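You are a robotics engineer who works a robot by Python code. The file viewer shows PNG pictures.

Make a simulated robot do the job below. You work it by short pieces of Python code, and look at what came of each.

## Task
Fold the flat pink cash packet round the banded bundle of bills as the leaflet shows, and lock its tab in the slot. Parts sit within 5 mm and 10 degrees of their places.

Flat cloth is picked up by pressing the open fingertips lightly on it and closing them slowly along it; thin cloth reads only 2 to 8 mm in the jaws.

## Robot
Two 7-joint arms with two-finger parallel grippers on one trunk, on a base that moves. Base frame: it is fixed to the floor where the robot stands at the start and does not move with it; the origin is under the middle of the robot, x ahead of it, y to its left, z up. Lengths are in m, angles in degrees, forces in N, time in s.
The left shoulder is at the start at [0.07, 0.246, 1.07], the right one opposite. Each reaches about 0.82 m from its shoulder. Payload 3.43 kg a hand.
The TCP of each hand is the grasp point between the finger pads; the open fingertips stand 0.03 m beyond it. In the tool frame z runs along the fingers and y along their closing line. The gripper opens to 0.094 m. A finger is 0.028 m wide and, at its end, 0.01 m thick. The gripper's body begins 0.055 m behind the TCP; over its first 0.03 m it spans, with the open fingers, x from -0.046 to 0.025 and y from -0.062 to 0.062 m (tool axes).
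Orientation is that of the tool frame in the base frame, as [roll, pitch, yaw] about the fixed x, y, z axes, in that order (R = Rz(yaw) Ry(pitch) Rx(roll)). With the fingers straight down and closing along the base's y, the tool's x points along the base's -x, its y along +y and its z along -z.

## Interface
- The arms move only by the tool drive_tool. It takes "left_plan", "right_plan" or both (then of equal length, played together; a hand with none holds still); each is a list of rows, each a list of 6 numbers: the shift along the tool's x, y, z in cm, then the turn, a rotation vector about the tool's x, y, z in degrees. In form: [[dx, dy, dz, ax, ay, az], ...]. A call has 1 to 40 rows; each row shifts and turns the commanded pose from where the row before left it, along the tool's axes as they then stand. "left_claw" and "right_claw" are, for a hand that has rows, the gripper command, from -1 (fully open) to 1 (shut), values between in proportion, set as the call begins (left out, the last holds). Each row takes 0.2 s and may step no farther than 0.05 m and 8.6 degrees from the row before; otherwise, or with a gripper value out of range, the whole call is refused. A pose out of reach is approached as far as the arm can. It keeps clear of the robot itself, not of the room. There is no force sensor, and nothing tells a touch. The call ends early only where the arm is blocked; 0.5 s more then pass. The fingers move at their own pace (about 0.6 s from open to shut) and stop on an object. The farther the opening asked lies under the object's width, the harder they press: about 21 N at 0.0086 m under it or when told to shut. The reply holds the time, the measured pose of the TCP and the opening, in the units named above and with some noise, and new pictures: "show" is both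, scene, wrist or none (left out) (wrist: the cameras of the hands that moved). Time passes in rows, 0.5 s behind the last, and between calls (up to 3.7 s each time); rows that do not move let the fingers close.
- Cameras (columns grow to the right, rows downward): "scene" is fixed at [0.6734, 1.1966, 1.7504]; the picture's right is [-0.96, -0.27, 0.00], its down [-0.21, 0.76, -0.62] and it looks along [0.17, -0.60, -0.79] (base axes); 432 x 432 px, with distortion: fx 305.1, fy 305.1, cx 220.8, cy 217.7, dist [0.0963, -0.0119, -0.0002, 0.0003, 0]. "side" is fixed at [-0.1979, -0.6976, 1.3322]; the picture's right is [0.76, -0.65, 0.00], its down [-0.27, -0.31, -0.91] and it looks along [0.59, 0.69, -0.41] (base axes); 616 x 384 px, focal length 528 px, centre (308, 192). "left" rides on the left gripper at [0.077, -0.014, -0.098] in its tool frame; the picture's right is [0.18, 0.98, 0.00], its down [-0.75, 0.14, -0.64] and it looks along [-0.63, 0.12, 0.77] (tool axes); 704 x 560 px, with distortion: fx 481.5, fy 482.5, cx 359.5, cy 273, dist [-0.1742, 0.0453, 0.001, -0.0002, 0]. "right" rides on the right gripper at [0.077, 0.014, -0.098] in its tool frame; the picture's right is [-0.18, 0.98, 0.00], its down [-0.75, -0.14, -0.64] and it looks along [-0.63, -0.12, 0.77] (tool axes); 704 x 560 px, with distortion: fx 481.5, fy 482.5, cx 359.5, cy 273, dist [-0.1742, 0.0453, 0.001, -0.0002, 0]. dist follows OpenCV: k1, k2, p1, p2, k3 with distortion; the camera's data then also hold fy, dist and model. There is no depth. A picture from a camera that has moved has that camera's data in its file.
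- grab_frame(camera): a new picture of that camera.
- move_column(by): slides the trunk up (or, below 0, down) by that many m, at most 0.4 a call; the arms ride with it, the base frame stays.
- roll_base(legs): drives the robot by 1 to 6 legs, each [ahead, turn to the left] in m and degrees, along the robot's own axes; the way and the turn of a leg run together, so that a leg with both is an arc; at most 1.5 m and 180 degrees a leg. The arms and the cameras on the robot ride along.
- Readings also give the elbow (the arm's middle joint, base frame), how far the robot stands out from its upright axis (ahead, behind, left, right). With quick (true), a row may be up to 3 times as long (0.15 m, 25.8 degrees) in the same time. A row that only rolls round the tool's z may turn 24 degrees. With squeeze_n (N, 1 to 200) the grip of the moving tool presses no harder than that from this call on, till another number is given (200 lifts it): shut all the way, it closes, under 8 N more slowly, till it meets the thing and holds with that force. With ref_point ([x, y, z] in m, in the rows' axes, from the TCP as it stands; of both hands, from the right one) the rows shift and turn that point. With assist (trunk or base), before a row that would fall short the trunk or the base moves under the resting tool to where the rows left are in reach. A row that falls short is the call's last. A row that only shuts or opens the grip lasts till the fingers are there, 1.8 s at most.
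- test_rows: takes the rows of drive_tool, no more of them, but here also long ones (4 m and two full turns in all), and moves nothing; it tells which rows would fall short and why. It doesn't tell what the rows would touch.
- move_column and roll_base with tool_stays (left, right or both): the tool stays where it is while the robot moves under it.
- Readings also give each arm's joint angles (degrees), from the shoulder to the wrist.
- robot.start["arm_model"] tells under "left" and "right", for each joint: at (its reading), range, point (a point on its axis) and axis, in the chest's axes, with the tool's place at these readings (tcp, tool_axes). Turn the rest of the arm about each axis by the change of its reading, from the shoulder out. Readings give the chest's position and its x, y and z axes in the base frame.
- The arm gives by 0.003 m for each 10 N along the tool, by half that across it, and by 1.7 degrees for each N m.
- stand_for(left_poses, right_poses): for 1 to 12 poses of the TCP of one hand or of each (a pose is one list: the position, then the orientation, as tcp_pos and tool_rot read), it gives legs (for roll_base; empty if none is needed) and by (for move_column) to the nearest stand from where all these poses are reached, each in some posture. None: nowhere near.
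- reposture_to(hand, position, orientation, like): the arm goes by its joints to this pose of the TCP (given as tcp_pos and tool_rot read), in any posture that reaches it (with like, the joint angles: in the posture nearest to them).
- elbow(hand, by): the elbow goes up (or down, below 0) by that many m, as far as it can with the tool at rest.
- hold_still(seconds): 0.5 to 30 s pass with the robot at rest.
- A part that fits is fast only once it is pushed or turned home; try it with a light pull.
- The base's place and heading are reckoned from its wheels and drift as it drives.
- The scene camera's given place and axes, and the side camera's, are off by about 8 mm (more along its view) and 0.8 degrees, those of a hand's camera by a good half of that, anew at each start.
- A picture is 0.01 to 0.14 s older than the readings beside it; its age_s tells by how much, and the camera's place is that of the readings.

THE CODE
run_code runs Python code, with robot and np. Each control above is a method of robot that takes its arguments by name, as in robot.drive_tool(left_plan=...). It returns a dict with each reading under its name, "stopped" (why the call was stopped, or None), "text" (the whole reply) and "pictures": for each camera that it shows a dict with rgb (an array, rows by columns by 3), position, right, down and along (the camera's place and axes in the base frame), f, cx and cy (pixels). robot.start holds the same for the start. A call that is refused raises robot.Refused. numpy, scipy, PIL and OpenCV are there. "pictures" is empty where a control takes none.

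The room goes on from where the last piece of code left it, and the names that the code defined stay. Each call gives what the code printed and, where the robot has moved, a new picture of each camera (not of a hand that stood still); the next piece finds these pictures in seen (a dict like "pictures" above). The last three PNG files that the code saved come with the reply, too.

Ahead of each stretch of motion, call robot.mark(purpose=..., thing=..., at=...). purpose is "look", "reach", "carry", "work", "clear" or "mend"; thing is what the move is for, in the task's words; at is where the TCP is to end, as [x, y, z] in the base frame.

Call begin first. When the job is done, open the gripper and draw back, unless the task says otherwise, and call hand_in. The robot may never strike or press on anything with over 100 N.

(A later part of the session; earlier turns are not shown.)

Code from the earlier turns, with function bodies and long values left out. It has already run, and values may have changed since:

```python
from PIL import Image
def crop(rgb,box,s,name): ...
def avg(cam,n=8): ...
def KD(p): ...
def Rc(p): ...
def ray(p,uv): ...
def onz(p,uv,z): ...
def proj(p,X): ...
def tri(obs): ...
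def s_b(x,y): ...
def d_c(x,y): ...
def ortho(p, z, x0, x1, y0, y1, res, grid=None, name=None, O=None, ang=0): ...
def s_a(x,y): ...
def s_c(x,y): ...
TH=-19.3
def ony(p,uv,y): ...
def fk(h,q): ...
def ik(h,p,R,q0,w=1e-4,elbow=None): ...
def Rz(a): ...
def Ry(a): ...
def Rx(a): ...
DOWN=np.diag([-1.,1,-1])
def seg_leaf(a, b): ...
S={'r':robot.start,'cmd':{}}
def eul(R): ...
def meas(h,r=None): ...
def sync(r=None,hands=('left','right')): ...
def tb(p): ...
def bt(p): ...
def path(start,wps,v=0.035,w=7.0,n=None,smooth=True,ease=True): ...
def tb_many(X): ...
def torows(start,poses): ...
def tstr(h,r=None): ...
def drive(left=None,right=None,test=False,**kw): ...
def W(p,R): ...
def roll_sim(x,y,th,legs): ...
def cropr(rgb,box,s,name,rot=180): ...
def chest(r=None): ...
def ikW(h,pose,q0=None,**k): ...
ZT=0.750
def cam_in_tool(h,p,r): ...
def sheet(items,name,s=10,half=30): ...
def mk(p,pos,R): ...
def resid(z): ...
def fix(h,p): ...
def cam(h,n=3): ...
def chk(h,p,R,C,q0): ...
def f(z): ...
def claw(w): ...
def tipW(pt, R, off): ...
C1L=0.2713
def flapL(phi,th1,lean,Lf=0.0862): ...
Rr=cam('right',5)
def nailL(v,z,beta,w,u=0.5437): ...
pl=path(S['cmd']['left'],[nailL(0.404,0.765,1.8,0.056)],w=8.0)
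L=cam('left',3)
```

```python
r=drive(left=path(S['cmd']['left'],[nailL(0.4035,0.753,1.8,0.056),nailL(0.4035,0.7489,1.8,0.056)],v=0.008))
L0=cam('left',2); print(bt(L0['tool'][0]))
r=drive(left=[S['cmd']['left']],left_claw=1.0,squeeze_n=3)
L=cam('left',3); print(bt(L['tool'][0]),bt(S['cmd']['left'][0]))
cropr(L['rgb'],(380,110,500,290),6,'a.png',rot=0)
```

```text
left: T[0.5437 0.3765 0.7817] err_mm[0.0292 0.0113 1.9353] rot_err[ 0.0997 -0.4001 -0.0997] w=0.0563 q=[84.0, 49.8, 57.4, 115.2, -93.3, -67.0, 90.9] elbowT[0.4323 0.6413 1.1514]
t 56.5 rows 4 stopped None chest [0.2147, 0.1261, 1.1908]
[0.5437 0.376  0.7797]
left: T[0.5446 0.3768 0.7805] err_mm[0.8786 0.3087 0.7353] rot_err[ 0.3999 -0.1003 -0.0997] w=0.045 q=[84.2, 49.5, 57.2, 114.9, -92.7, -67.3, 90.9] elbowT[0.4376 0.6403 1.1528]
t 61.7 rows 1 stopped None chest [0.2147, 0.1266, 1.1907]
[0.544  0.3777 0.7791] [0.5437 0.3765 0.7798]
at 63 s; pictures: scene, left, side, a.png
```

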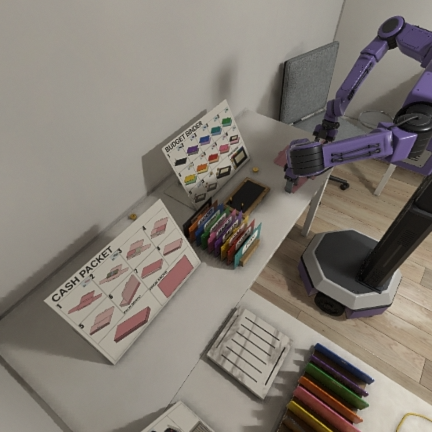

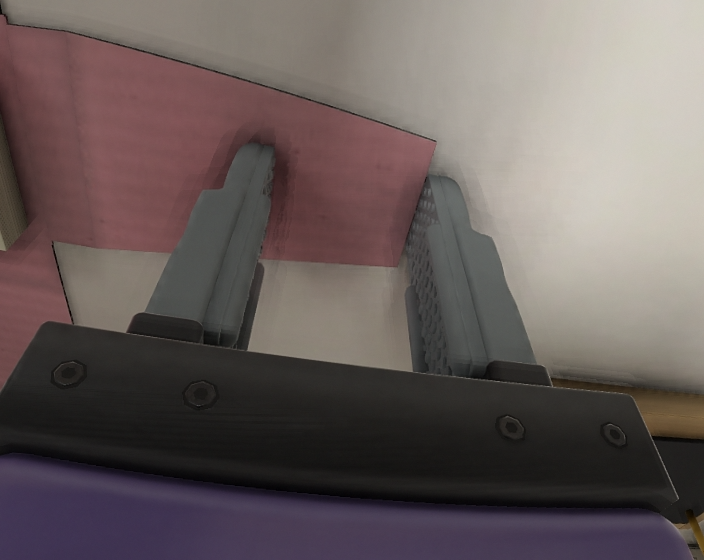

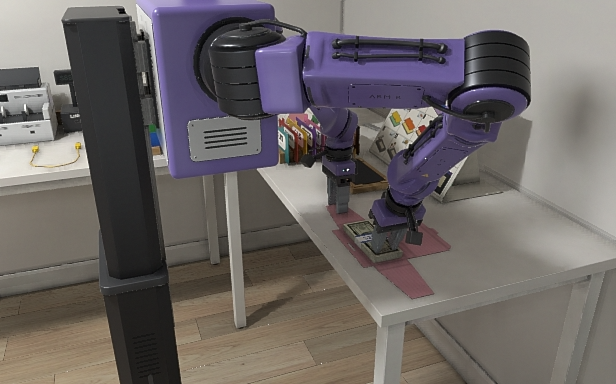

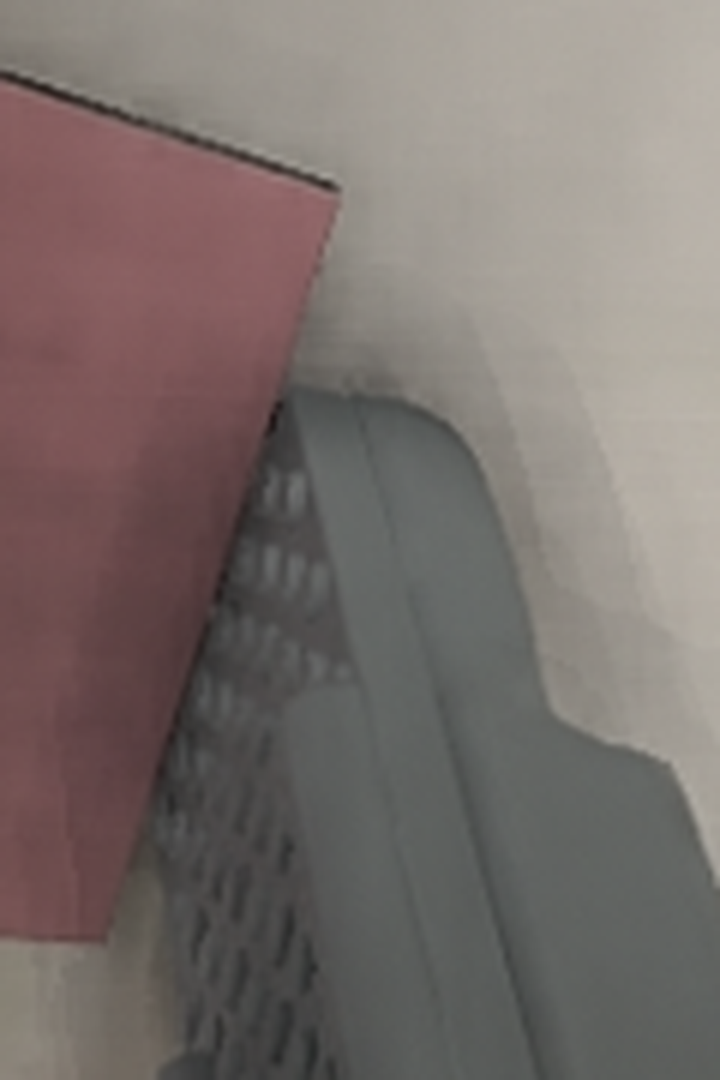

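```python
robot.mark(purpose='work',thing='left flap of the cash packet',at=[float(x) for x in tb([0.5437,0.21,0.80])])
def EL(h): return 0.292+np.sqrt(0.106**2-max(h,0)**2)
steps=[(3,-0.0006),(5,0.0003),(8,0.0014),(11.5,0.0028),(15,0.0045),(19,0.007),(23,0.010),(26,0.013),(27,0.0145)]
r=drive(left=[nailL(EL(h),0.75+h,b,0.045) for b,h in steps])
L=cam('left',3); print(bt(L['tool'][0]),bt(S['cmd']['left'][0]))
cropr(L['rgb'],(330,90,510,290),5,'a.png',rot=0)
```

```text
left: T[0.5441 0.3894 0.8018] err_mm[ 0.3714 -1.1679  0.355 ] rot_err[ 0.3003 -0.1995  0.2005] w=0.0247 q=[78.7, 67.2, 63.4, 115.7, -77.3, -45.4, 52.2] elbowT[0.3626 0.6931 1.1513]
t 65.7 rows 9 stopped None chest [0.2148, 0.1261, 1.1908]
[0.5444 0.3904 0.8004] [0.5437 0.3906 0.8014]
at 67 s; pictures: scene, left, side, a.png
```

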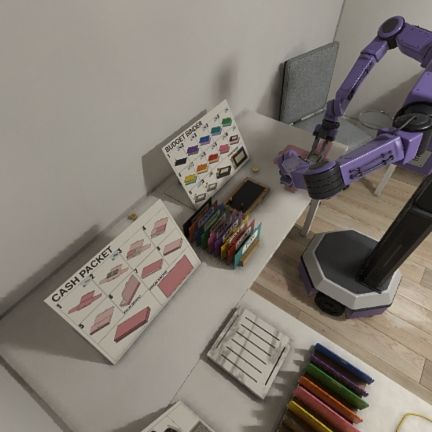

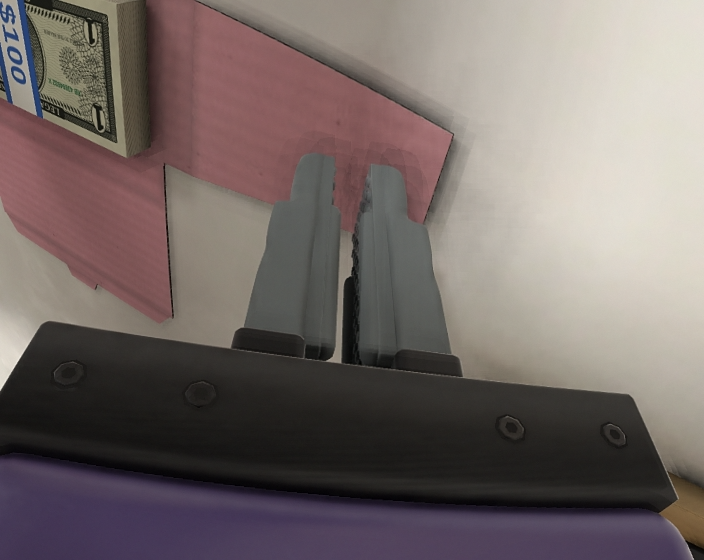

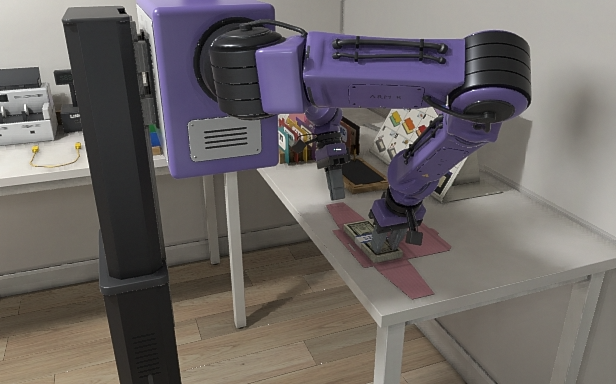

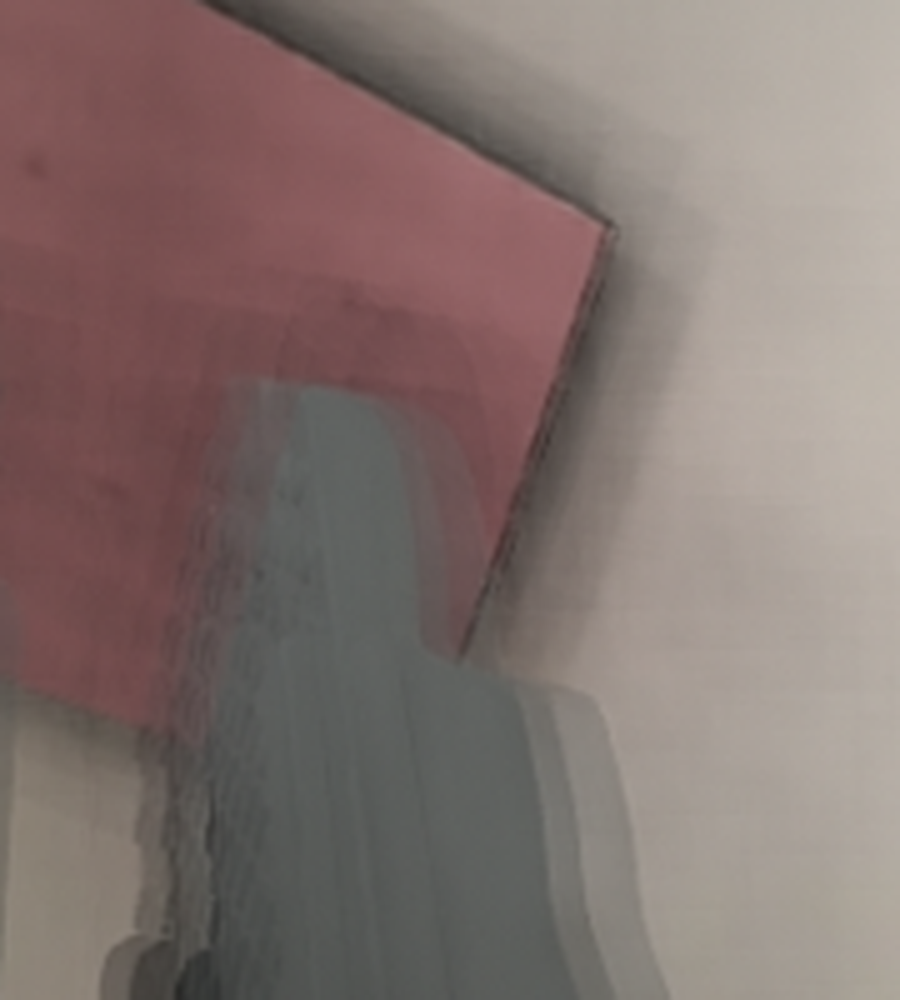

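```python
L=cam('left',4); Rr2=cam('right',4); print(bt(L['tool'][0]))
ortho(L,ZT,0.47,0.72,0.18,0.44,0.00025,0.01,'a.png',ang=TH)
cropr(Rr2['rgb'],(300,280,460,380),8,'b.png')
cropr(L['rgb'],(330,90,510,290),5,'c.png',rot=0)
```

```text
[0.5446 0.3897 0.8   ]
at 67 s; pictures: a.png, b.png, c.png
```

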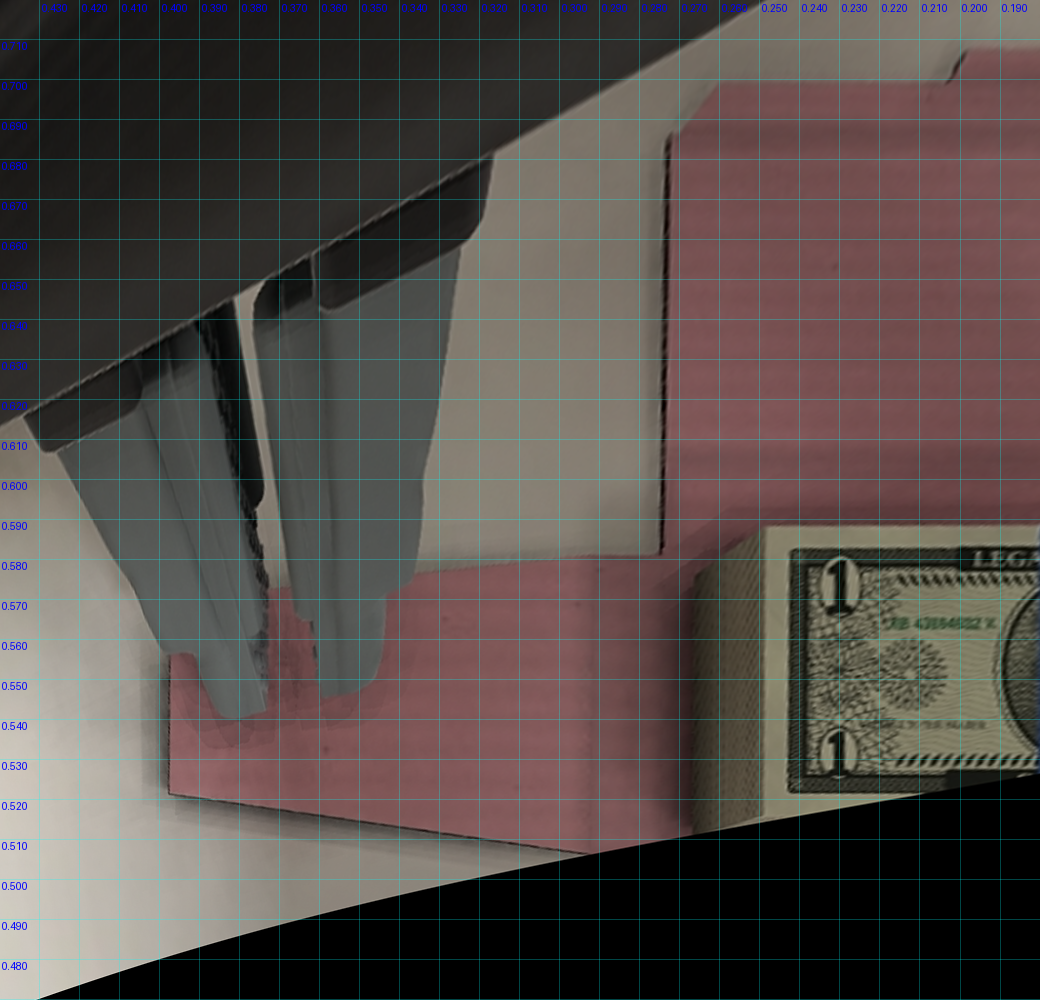

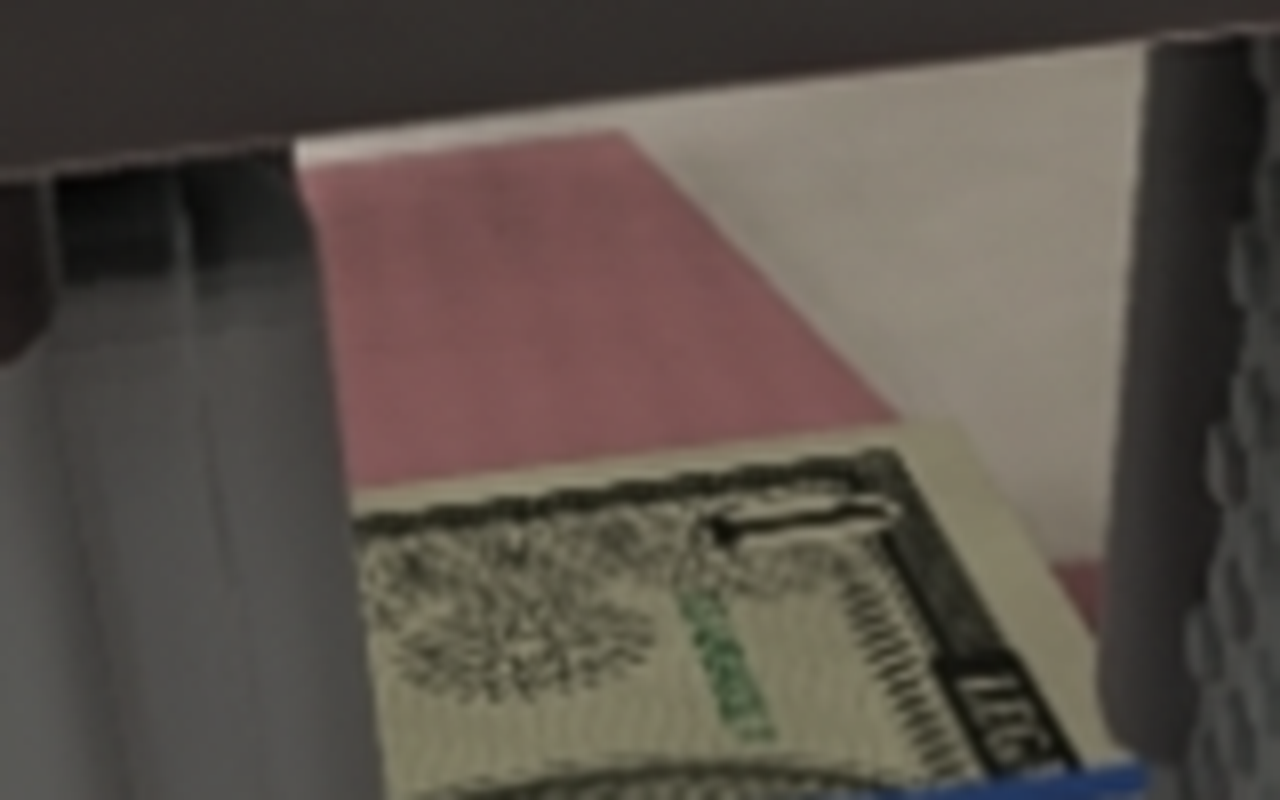

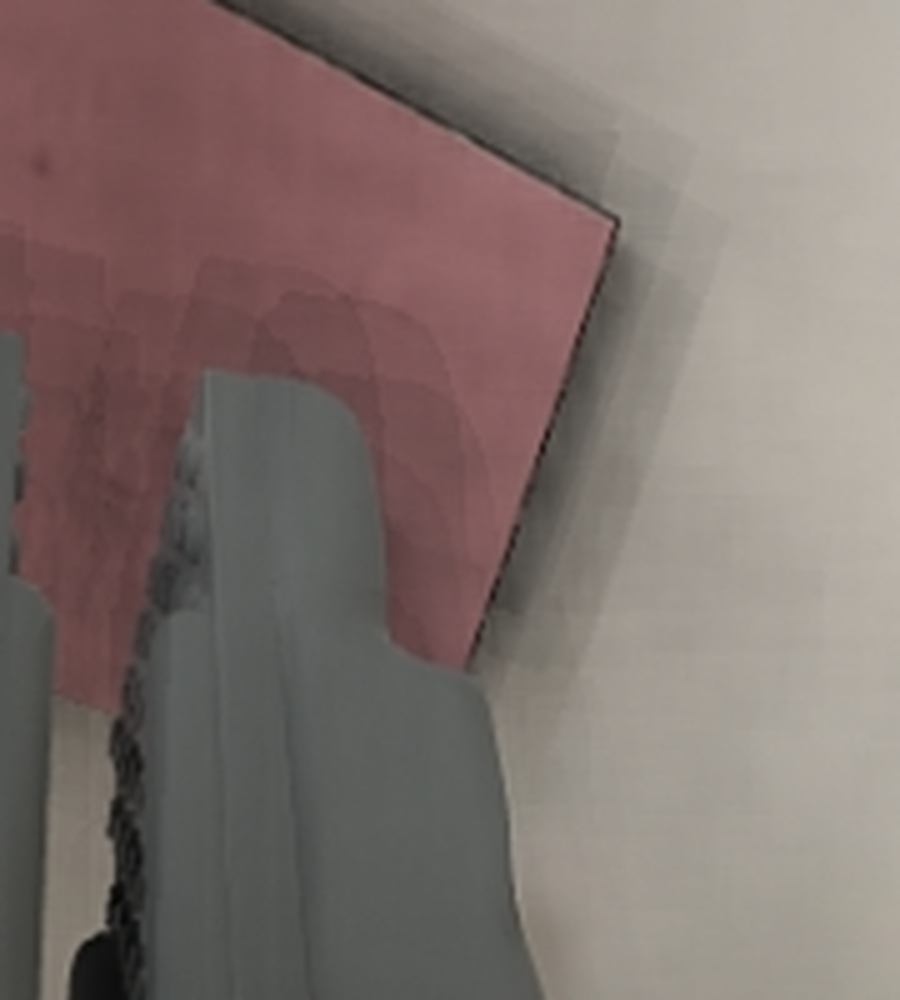

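```python
def onv(p,uv,v):
    d=bt(ray(p,uv)); o=bt(p['position']); return o+d*((v-o[1])/d[:,1])[:,None]
def onu(p,uv,u):
    d=bt(ray(p,uv)); o=bt(p['position']); return o+d*((u-o[0])/d[:,0])[:,None]
def rc(x,y,box,s): return (box[2]-x/s-0.5,box[3]-y/s-0.5)
B=(300,280,460,380)
print('now',onv(Rr2,[rc(622,131,B,8)],0.3987),'before',onv(Rr2,[rc(622,153,B,8)],0.3987),'first',onv(Rr2,[(384.5,359)],0.3987))
print('bundle far top',onv(Rr2,[rc(958,420,B,8)],0.265),'lid left edge',onv(Rr2,[rc(1060,562,B,8)],0.272))
print('L: tip corner on u=0.5195',onu(L,[(453.4-.5,134.4-.5)],0.5195), 'on v',onv(L,[(453.4-.5,134.4-.5)],0.3987))
```

```text
now [[0.567  0.3987 0.7537]] before [[0.5668 0.3987 0.7514]] first [[0.5645 0.3987 0.7505]]
bundle far top [[0.5752 0.265  0.7655]] lid left edge [[0.5836 0.272  0.7512]]
L: tip corner on u=0.5195 [[0.5195 0.3989 0.7558]] on v [[0.52   0.3987 0.7546]]
at 67 s; pictures: none, as the robot has not moved
```

```python
robot.mark(purpose='mend',thing='left flap of the cash packet',at=[float(x) for x in nailL(0.403,0.7505,5,0.052)[0]])
pl=path(S['cmd']['left'],[nailL(0.405,0.765,14,0.052),nailL(0.4035,0.757,6,0.052),nailL(0.403,0.7505,5,0.052)],v=0.006,w=6,smooth=False)
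r=drive(left=pl,left_claw=claw(0.052),squeeze_n=200)
r=drive(left=[S['cmd']['left']],left_claw=1.0,squeeze_n=2)
L=cam('left',1); Rr=cam('right',2)
cropr(L['rgb'],(380,110,500,290),6,'a.png',rot=0); cropr(Rr['rgb'],(300,280,460,380),8,'b.png')
```

```text
left: T[0.5443 0.3796 0.7838] err_mm[ 0.6138 -0.0747  1.1481] rot_err[ 0.0001 -0.1     0.1   ] w=0.0527 q=[84.5, 52.2, 56.9, 115.6, -92.6, -63.1, 86.8] elbowT[0.4249 0.648  1.155 ]
t 68.5 rows 7 stopped None chest [0.2148, 0.1261, 1.1908]
left: T[0.5447 0.3804 0.7829] err_mm[0.9818 0.6899 0.2481] rot_err[ 0.5001 -0.0996  0.1004] w=0.0388 q=[84.8, 52.0, 56.7, 115.6, -92.8, -63.5, 87.2] elbowT[0.4268 0.6472 1.1559]
t 73.7 rows 1 stopped None chest [0.2145, 0.127, 1.1902]
at 75 s; pictures: scene, left, side, a.png, b.png
```

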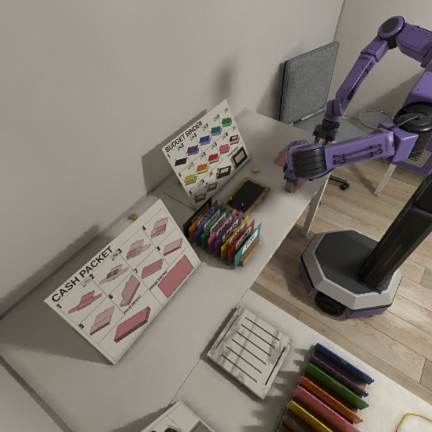

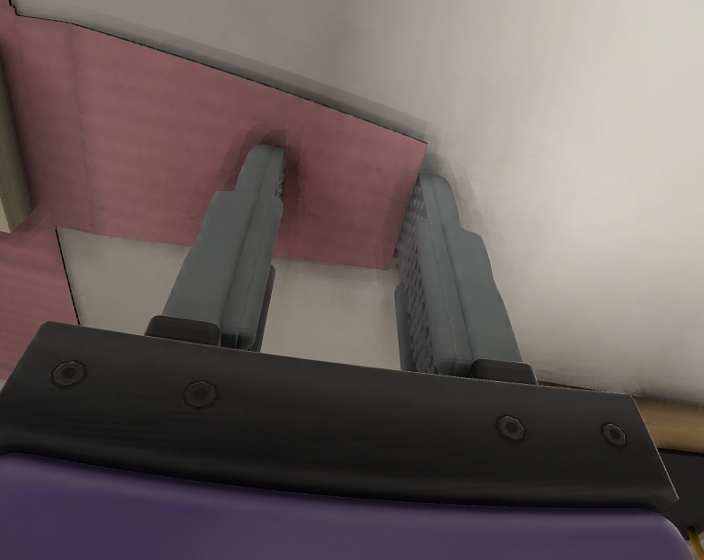

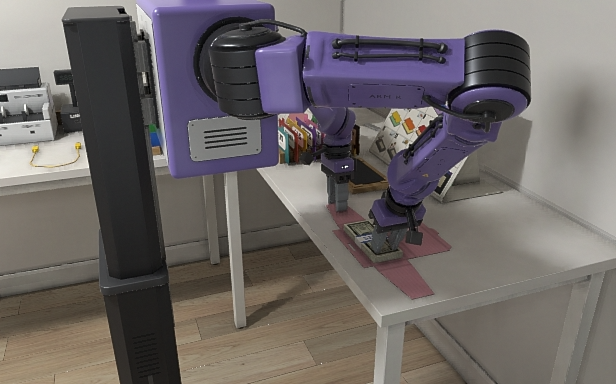

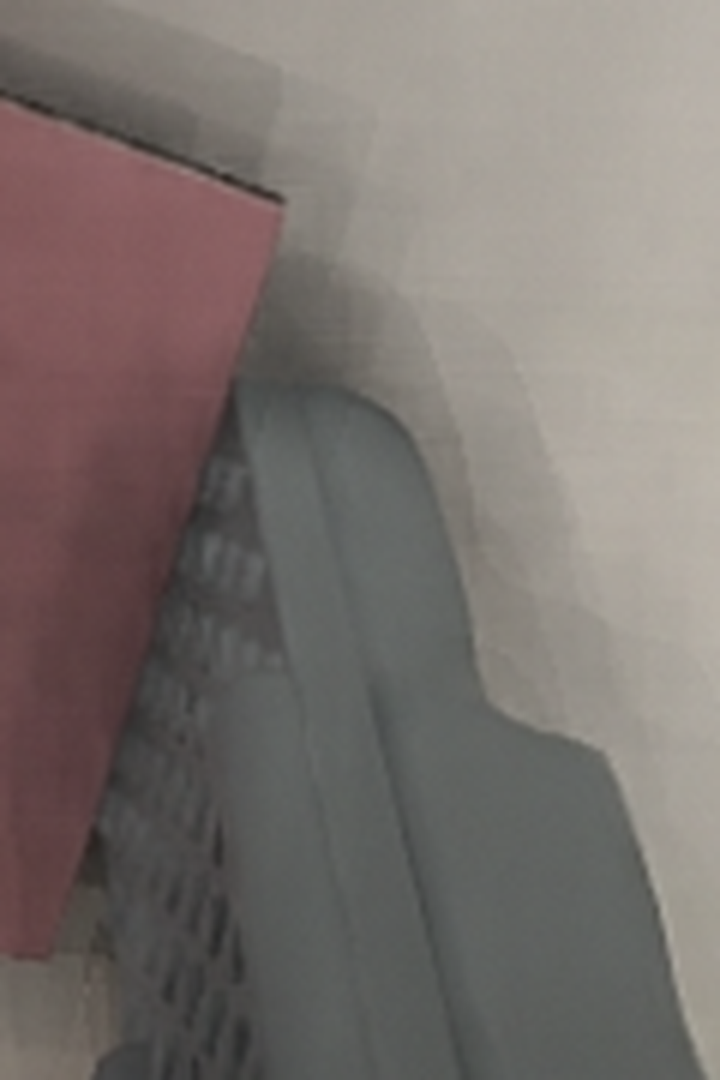

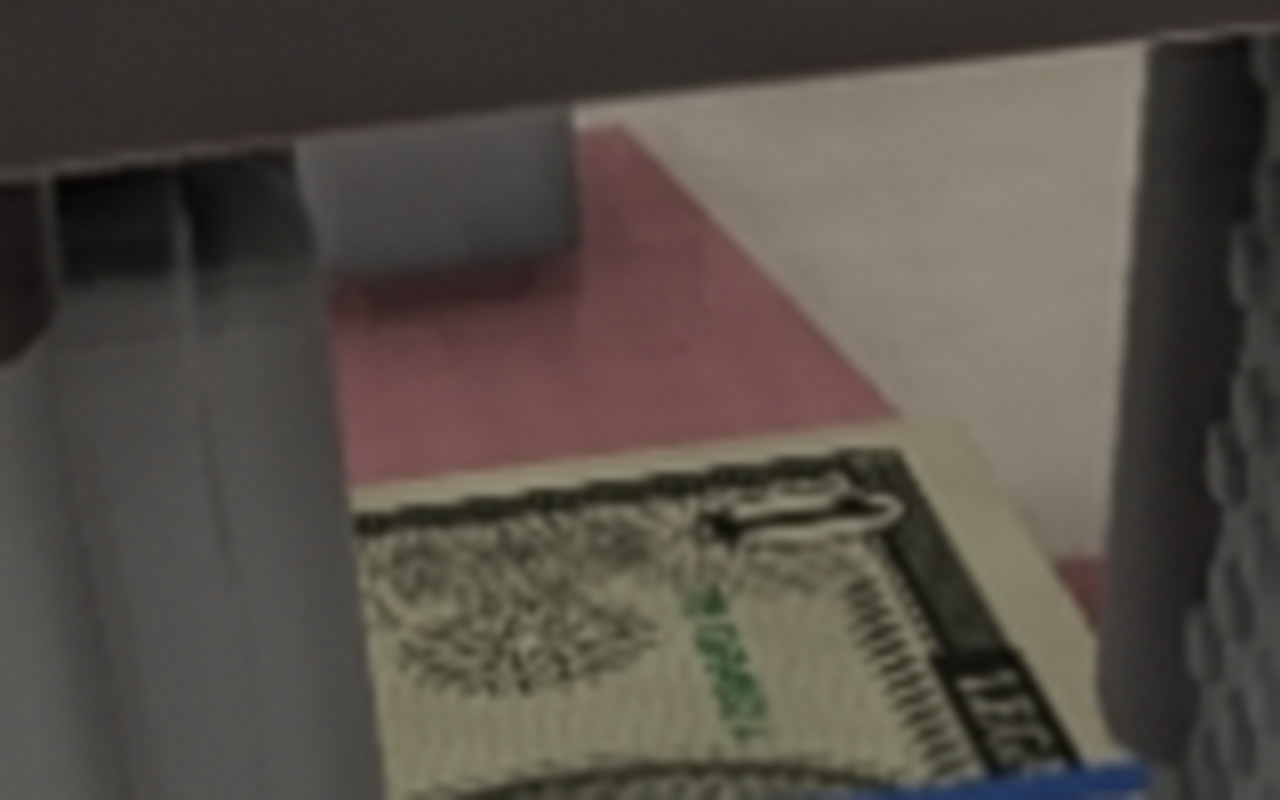

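```python
robot.mark(purpose='work',thing='left flap of the cash packet',at=[float(x) for x in tb([0.5437,0.21,0.80])])
def EL(h,r=0.1048): return 0.292+np.sqrt(r**2-max(h,0)**2)
steps=[(7,0.0012),(10,0.0022),(14,0.0036),(18,0.0055),(22,0.008),(26,0.011),(30,0.015),(32,0.018)]
r=drive(left=[nailL(EL(h),0.75+h,b,0.0388) for b,h in steps])
L=cam('left',1); Rr=cam('right',2)
cropr(L['rgb'],(330,90,510,290),5,'a.png',rot=0); cropr(Rr['rgb'],(300,280,460,380),8,'b.png')
```

```text
left: T[0.5445 0.3936 0.8042] err_mm[ 0.8143 -1.0989  0.4781] rot_err[ 0.2 -0.  -0. ] w=0.0142 q=[78.5, 69.3, 63.1, 114.4, -68.3, -42.4, 40.6] elbowT[0.3512 0.6978 1.1505]
t 78.3 rows 8 stopped None chest [0.2143, 0.1271, 1.1904]
at 78 s; pictures: scene, left, side, a.png, b.png
```

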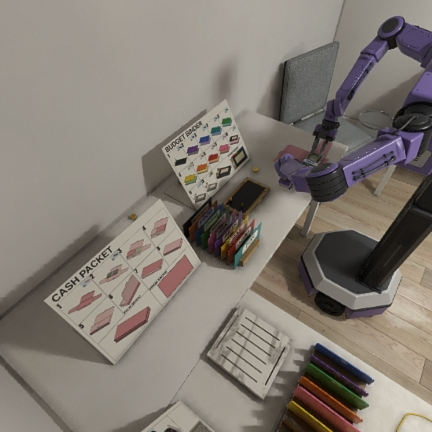

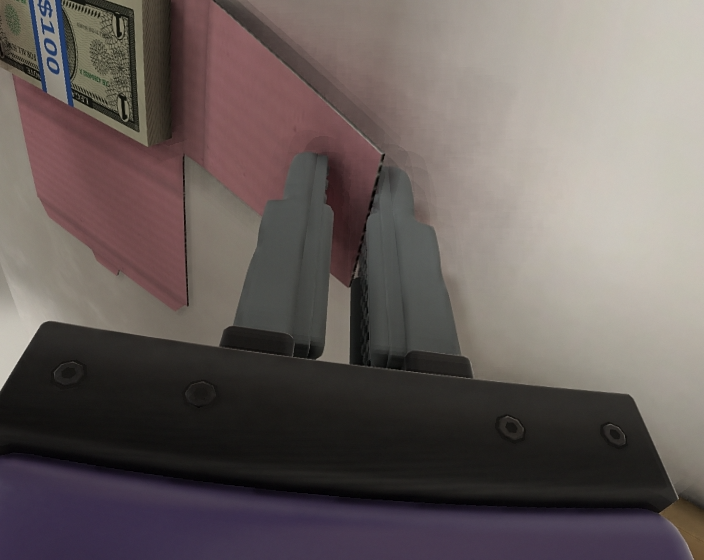

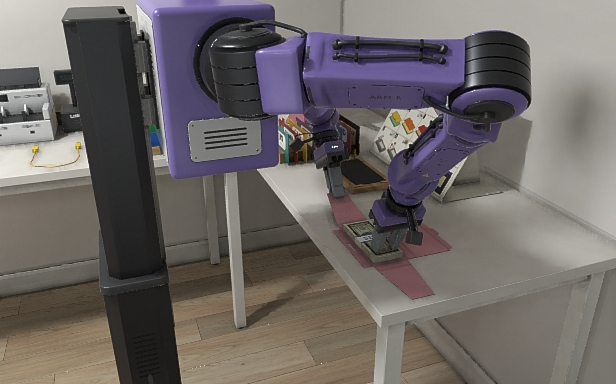

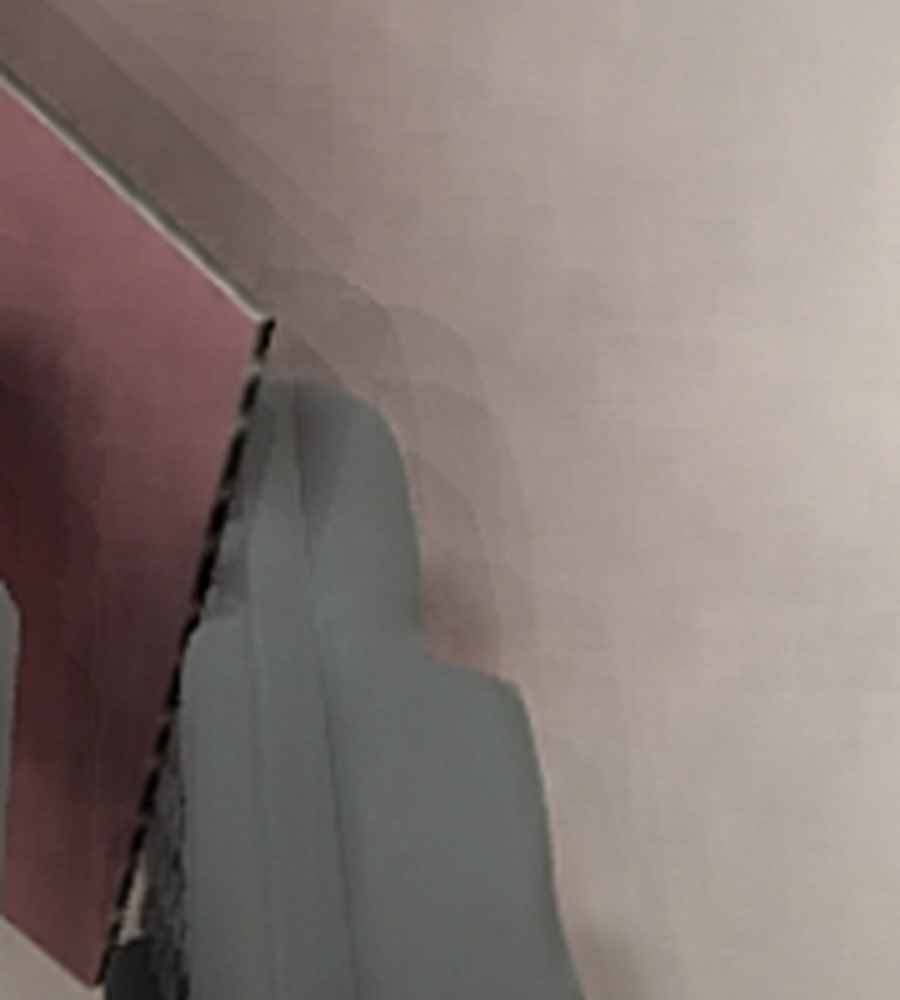

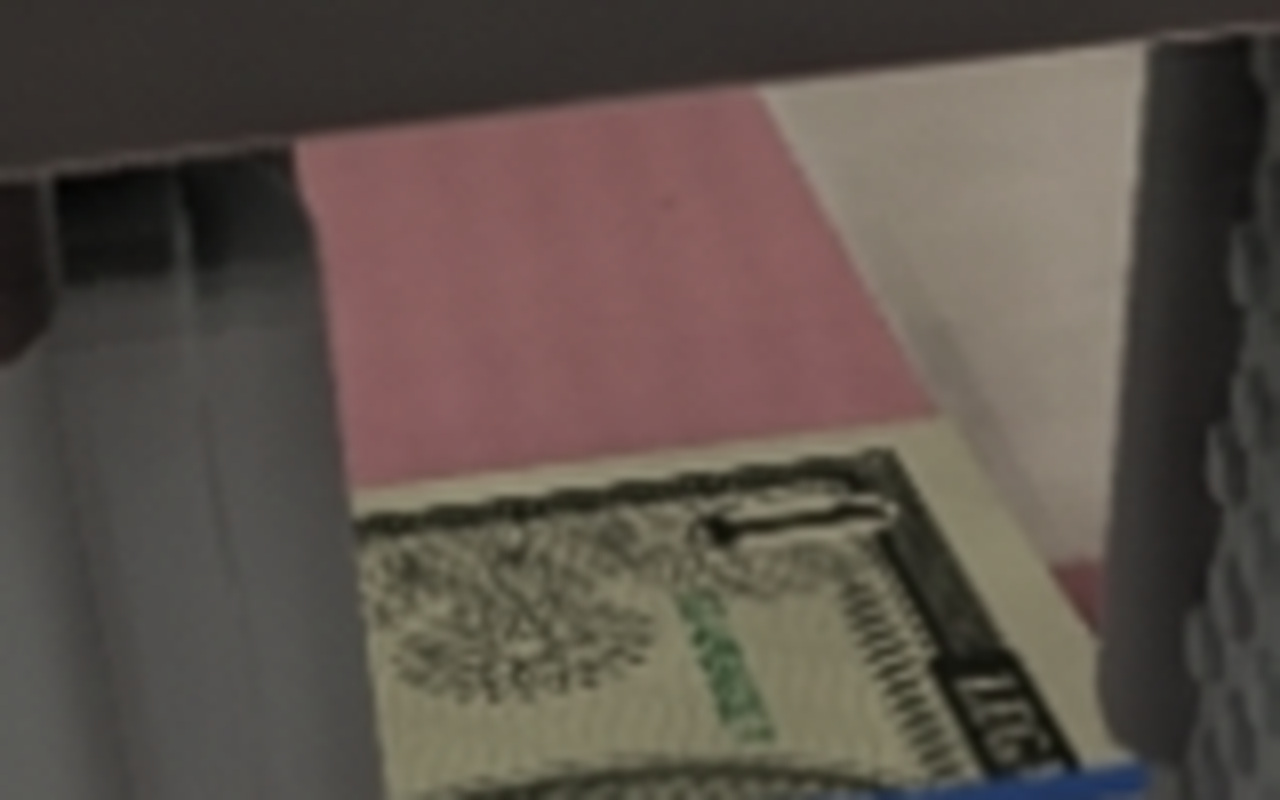

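```python
T=onu(L,[(383.1,153.5)],0.5195)[0]; print('tip',T, np.degrees(np.arctan2(T[2]-0.7505,T[1]-0.292)), np.hypot(T[2]-0.7505,T[1]-0.292))
pt,Rt=L['tool']; print('tip in tool',Rt.T@(tb(T)-pt))
print('crease2 near',onu(L,[(213,0.5)],0.505),'crease2 far',onu(L,[(204,165)],0.581),'c1 far',onu(L,[(186,155)],0.581))
```

```text
tip [0.5195 0.3917 0.7873] 20.265889398242322 0.10628361233897296
tip in tool [0.0242 0.0065 0.015 ]
crease2 near [[0.505  0.2983 0.7577]] crease2 far [[0.581  0.2882 0.7506]] c1 far [[0.581  0.2755 0.7504]]
at 78 s; pictures: none, as the robot has not moved
```

```python
C1L=0.2722
def tipL(phi,th1,beta,w,d=0.015,Lf=0.1065):
    v=C1L+0.0193*np.cos(np.radians(th1))+Lf*np.cos(np.radians(phi)); z=0.7505+0.0193*np.sin(np.radians(th1))+Lf*np.sin(np.radians(phi))
    return tipW([0.5437,v,z],Rx(-beta)@DOWN,[0,w/2,0.03-d])
pl=[]
for ph,b in((24,32),(31,32),(39,32),(47,31.5),(55,30),(63,26),(70,20),(77,13),(84,6),(91,-1),(97,-7),(100,-10)):
    w=0.015*np.sin(np.radians(max(90-b-ph,0)))*1.5+0.001
    pl.append(tipL(ph,max(0,(ph-50)*0.2),b,w))
drive(left=pl,test=True)
r=drive(left=pl)
L=cam('left',2); Rr=cam('right',2)
```

```text
every row is in reach
left: T[0.544  0.2681 0.8754] err_mm[ 0.2745 -1.5602  1.9813] rot_err[0.1    0.0001 0.1   ] w=0.0011 q=[99.0, 23.6, 59.4, 113.2, -68.3, -85.6, 113.2] elbowT[0.5037 0.5284 1.2201]
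t 81.2 rows 12 stopped None chest [0.2142, 0.1264, 1.192]
at 81 s; pictures: scene, left, side
```

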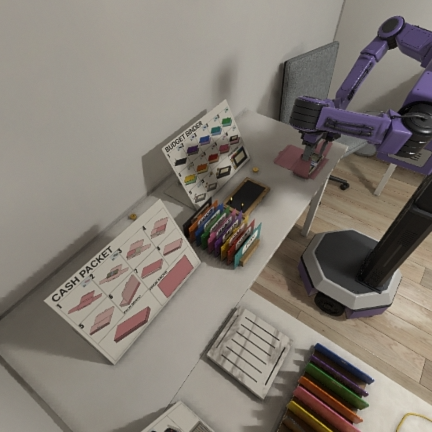

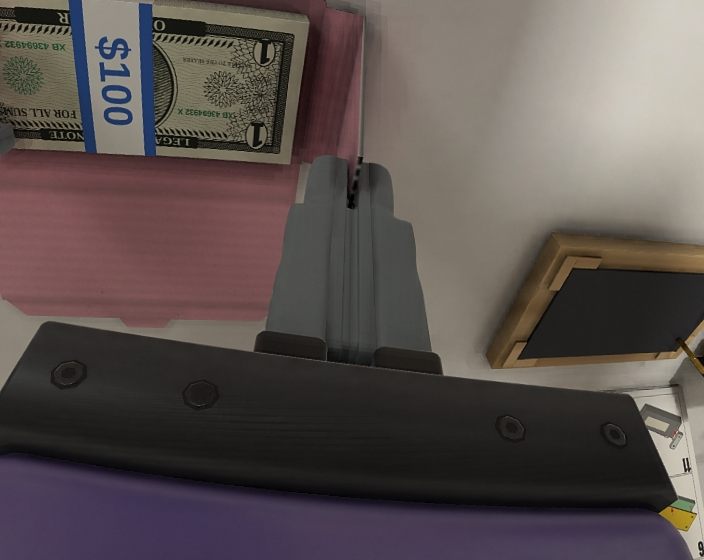

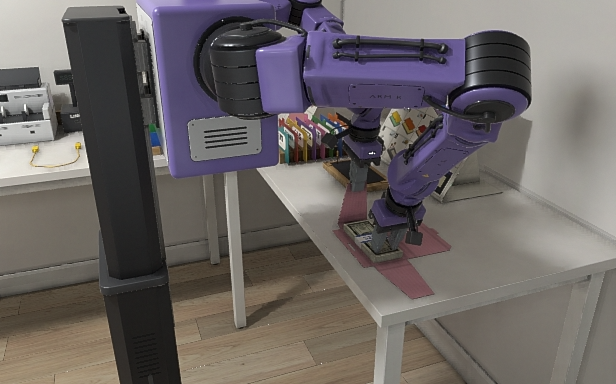

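```python
def rep(L,c1,c2,tip,uw=0.5055,ut=0.5195):
    A=onu(L,[c1,c2],uw); T=onu(L,[tip],ut)[0]
    print('c1',A[0],'c2',A[1],'tip',T)
rep(L,(328,7),(363,14),(361,157))
r=drive(left=[S['cmd']['left']],left_claw=claw(0.030),squeeze_n=200)
L2=cam('left',2)
cropr(L['rgb'],(280,0,440,220),4,'a.png',rot=0); cropr(L2['rgb'],(280,0,440,220),4,'b.png',rot=0)
```

```text
c1 [0.5055 0.2733 0.7593] c2 [0.5055 0.2877 0.7621] tip [0.5195 0.2714 0.8652]
left: T[0.5452 0.2686 0.8754] err_mm[ 1.4684 -1.0362  1.9813] rot_err[ 0.1001 -0.0999  0.1001] w=0.0303 q=[99.1, 23.7, 59.4, 113.1, -68.3, -85.7, 113.1] elbowT[0.5037 0.5284 1.2201]
t 81.8 rows 1 stopped None chest [0.2144, 0.1268, 1.192]
at 82 s; pictures: scene, left, side, a.png, b.png
```

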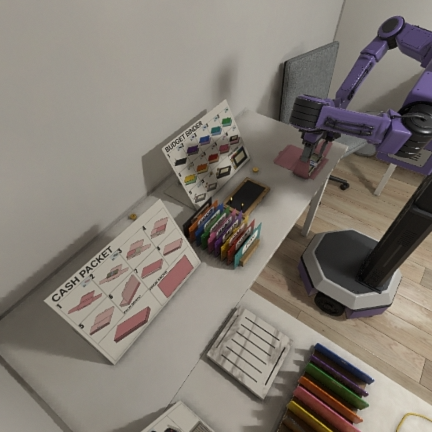

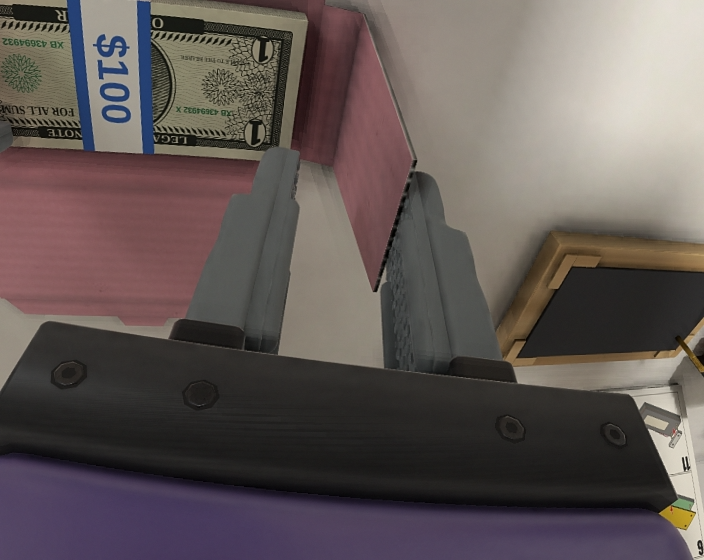

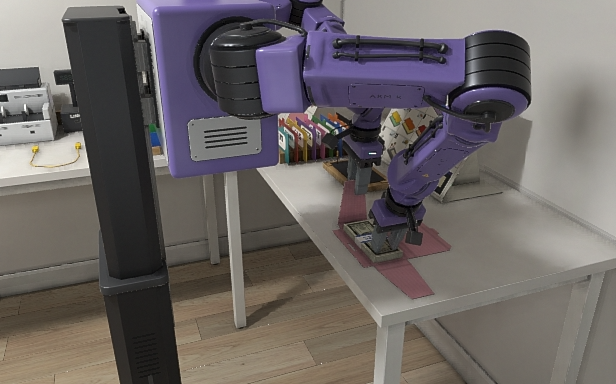

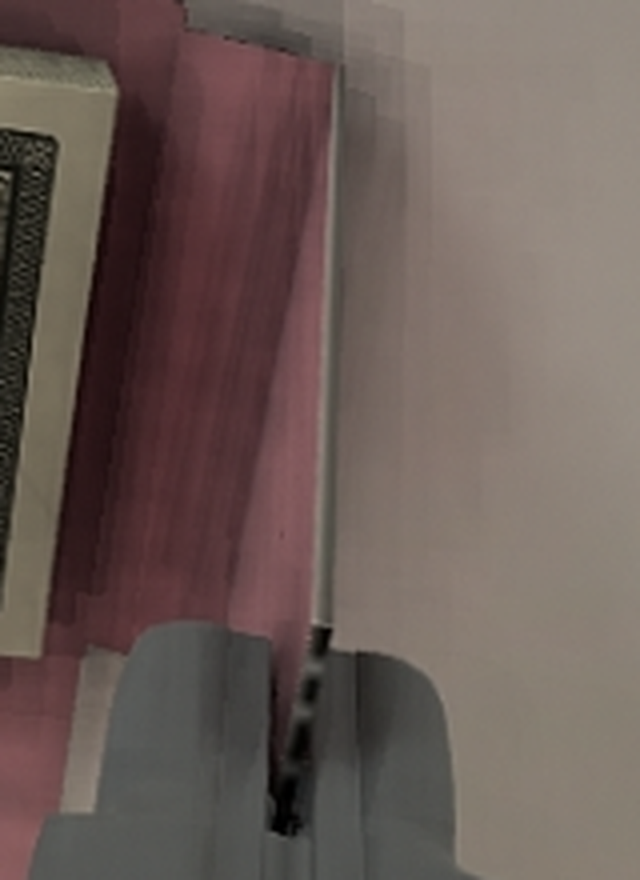

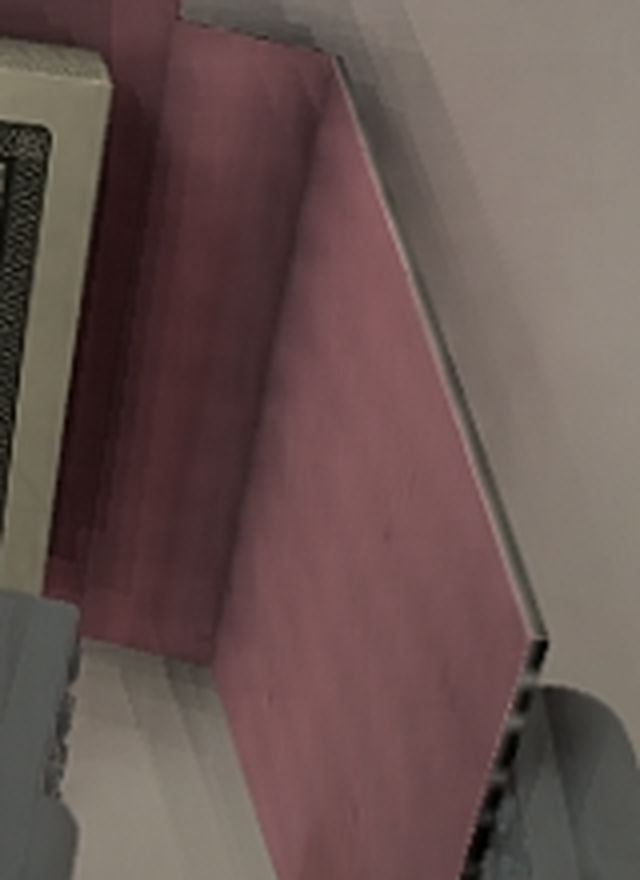

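```python
L2=cam('left',4); print(bt(L2['tool'][0]),bt(S['cmd']['left'][0]))
print('bundle top',bt(onz(L2,[(307.5,19),(290.5,161.5)],0.7655)))
print('c1 on table',bt(onz(L2,[(324.5,5),(300,159)],0.751)))
print('c2',onu(L2,[(363.5,14)],0.5055),onu(L2,[(333,166)],0.581))
print('tip',onu(L2,[(415,160)],0.5195),onu(L2,[(375,291)],0.567))
ortho(L2,0.751,0.48,0.72,0.10,0.33,0.00025,0.01,'a.png',ang=TH)
```

```text
[0.5442 0.2698 0.874 ] [0.5437 0.2696 0.8734]
bundle top [[0.5103 0.2656 0.7655]
 [0.5755 0.2667 0.7655]]
c1 on table [[0.5065 0.2736 0.751 ]
 [0.5814 0.273  0.751 ]]
c2 [[0.5055 0.2885 0.762 ]] [[0.581  0.2893 0.7561]]
tip [[0.5195 0.2865 0.8632]] [[0.567  0.2868 0.8619]]
at 82 s; pictures: a.png
```

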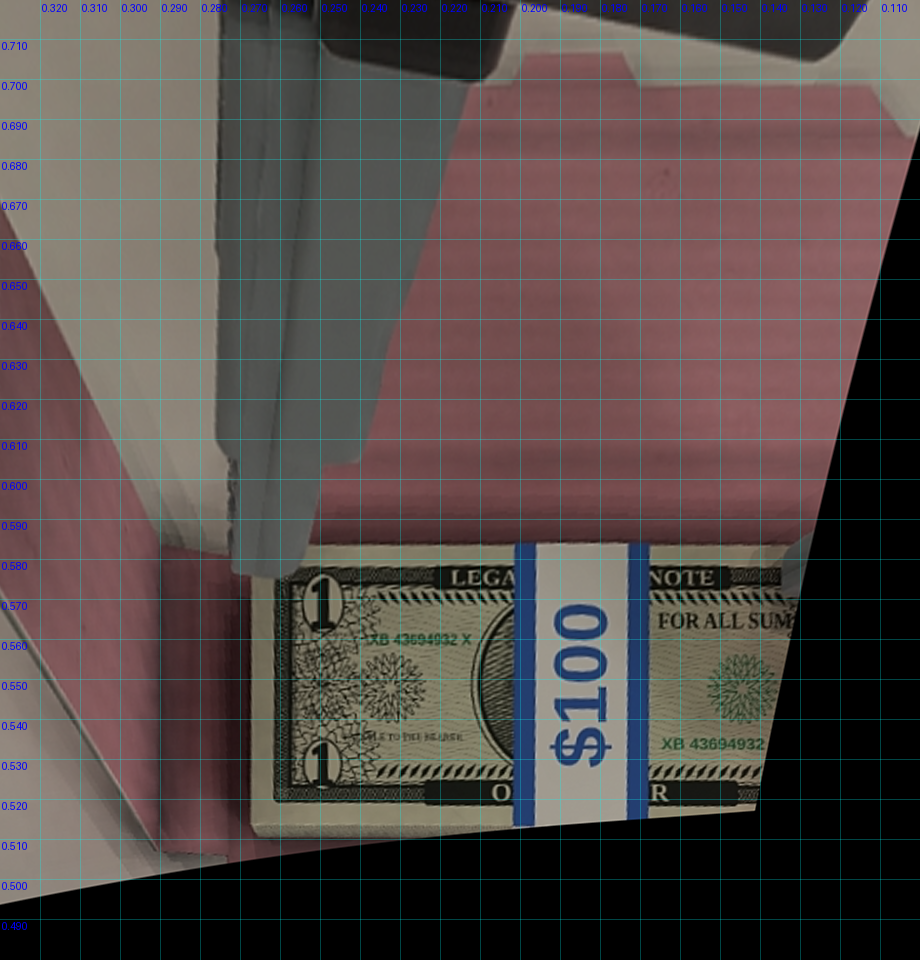

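```python
C1L=0.2733; WL=0.018
def support(R,n,w,sgn):
    # tool-frame point of the pushing finger (sgn side) that lies farthest along -n; tip: sharp pad edge, back rounded with r=6 mm
    nt=R.T@n; E=np.array([0,sgn*w/2,0.03]); Cc=np.array([0,sgn*(w/2+0.004),0.024]); Bp=Cc-0.006*nt
    return E if E@nt<=Bp@nt else Bp
def pushL(phi,th1,beta,w,d,press=0):
    R=Rx(-beta)@DOWN; a=np.radians(phi); n=np.array([0,np.sin(a),-np.cos(a)]); t=np.array([0,np.cos(a),np.sin(a)])
    Q=np.array([0.5437,C1L+WL*np.cos(np.radians(th1)),0.751+WL*np.sin(np.radians(th1))])+d*t+(0.001-press)*n
    E=np.array([0,w/2,0.03]); Bp=support(R,n,w,1)
    return tipW(Q+n*((R@(E-Bp))@n),R,E)
w=0.020
seq=[(96,20,-7),(104,24,-2),(113,30,3),(122,37,8),(131,45,13),(140,53,18),(149,62,22),(158,70,26),(166,78,29),(172,84,30),(177,88,30),(180,90,30)]
pl=[pushL(ph,t1,b,w,0.089) for ph,t1,b in seq]
print(np.array([bt(p[0]) for p in pl]))
drive(left=pl,test=True)
r=drive(left=pl,left_claw=claw(w))
L=cam('left',3); Rr=cam('right',3)
```

```text
[[0.5437 0.2704 0.8746]
 [0.5437 0.259  0.8748]
 [0.5437 0.2466 0.8728]
 [0.5437 0.2356 0.8689]
 [0.5437 0.2254 0.863 ]
 [0.5437 0.2164 0.855 ]
 [0.5437 0.2079 0.8452]
 [0.5437 0.2016 0.8338]
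 [0.5437 0.197  0.8234]
 [0.5437 0.1938 0.8152]
 [0.5437 0.1916 0.8081]
 [0.5437 0.1906 0.8038]]
every row is in reach
left: T[0.5443 0.1882 0.8076] err_mm[ 0.5952 -2.4672  3.8154] rot_err[-0.2    -0.1    -0.0002] w=0.0196 q=[75.3, 35.1, 68.4, 109.3, -94.7, -43.0, 88.0] elbowT[0.4744 0.5795 1.1142]
t 84.6 rows 12 stopped None chest [0.212, 0.1261, 1.188]
at 85 s; pictures: scene, left, side
```

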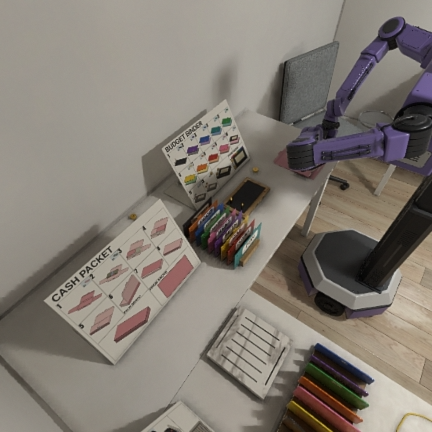

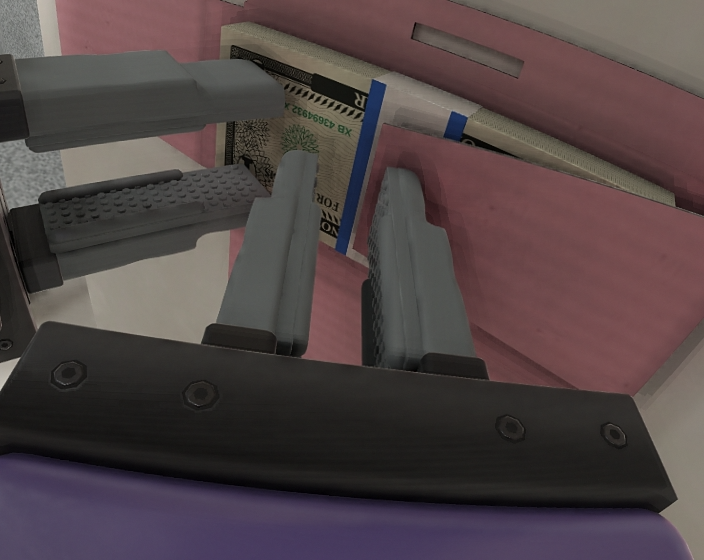

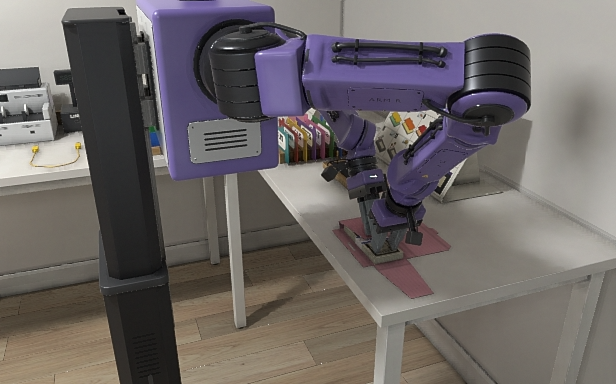

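```python
L=cam('left',4); Rr=cam('right',4); print(bt(L['tool'][0]),bt(S['cmd']['left'][0]),bt(Rr['tool'][0]),bt(S['cmd']['right'][0]))
print('tip',onu(L,[(383,123.5)],0.5195),onu(L,[(352,252)],0.567))
ortho(L,0.770,0.47,0.62,0.09,0.31,0.0002,0.01,'a.png',ang=TH)
Image.fromarray(Rr['rgb']).rotate(180).resize((1408,1120),Image.LANCZOS).save('b.png')
sd=avg('side',4); crop(sd['rgb'],(320,190,460,300),9,'c.png')
```

```text
[0.5445 0.1892 0.8062] [0.5437 0.1906 0.8038] [0.5415 0.1233 0.7995] [0.543  0.1216 0.7962]
tip [[0.5195 0.1786 0.7744]] [[0.567  0.1784 0.7746]]
at 85 s; pictures: a.png, b.png, c.png
```

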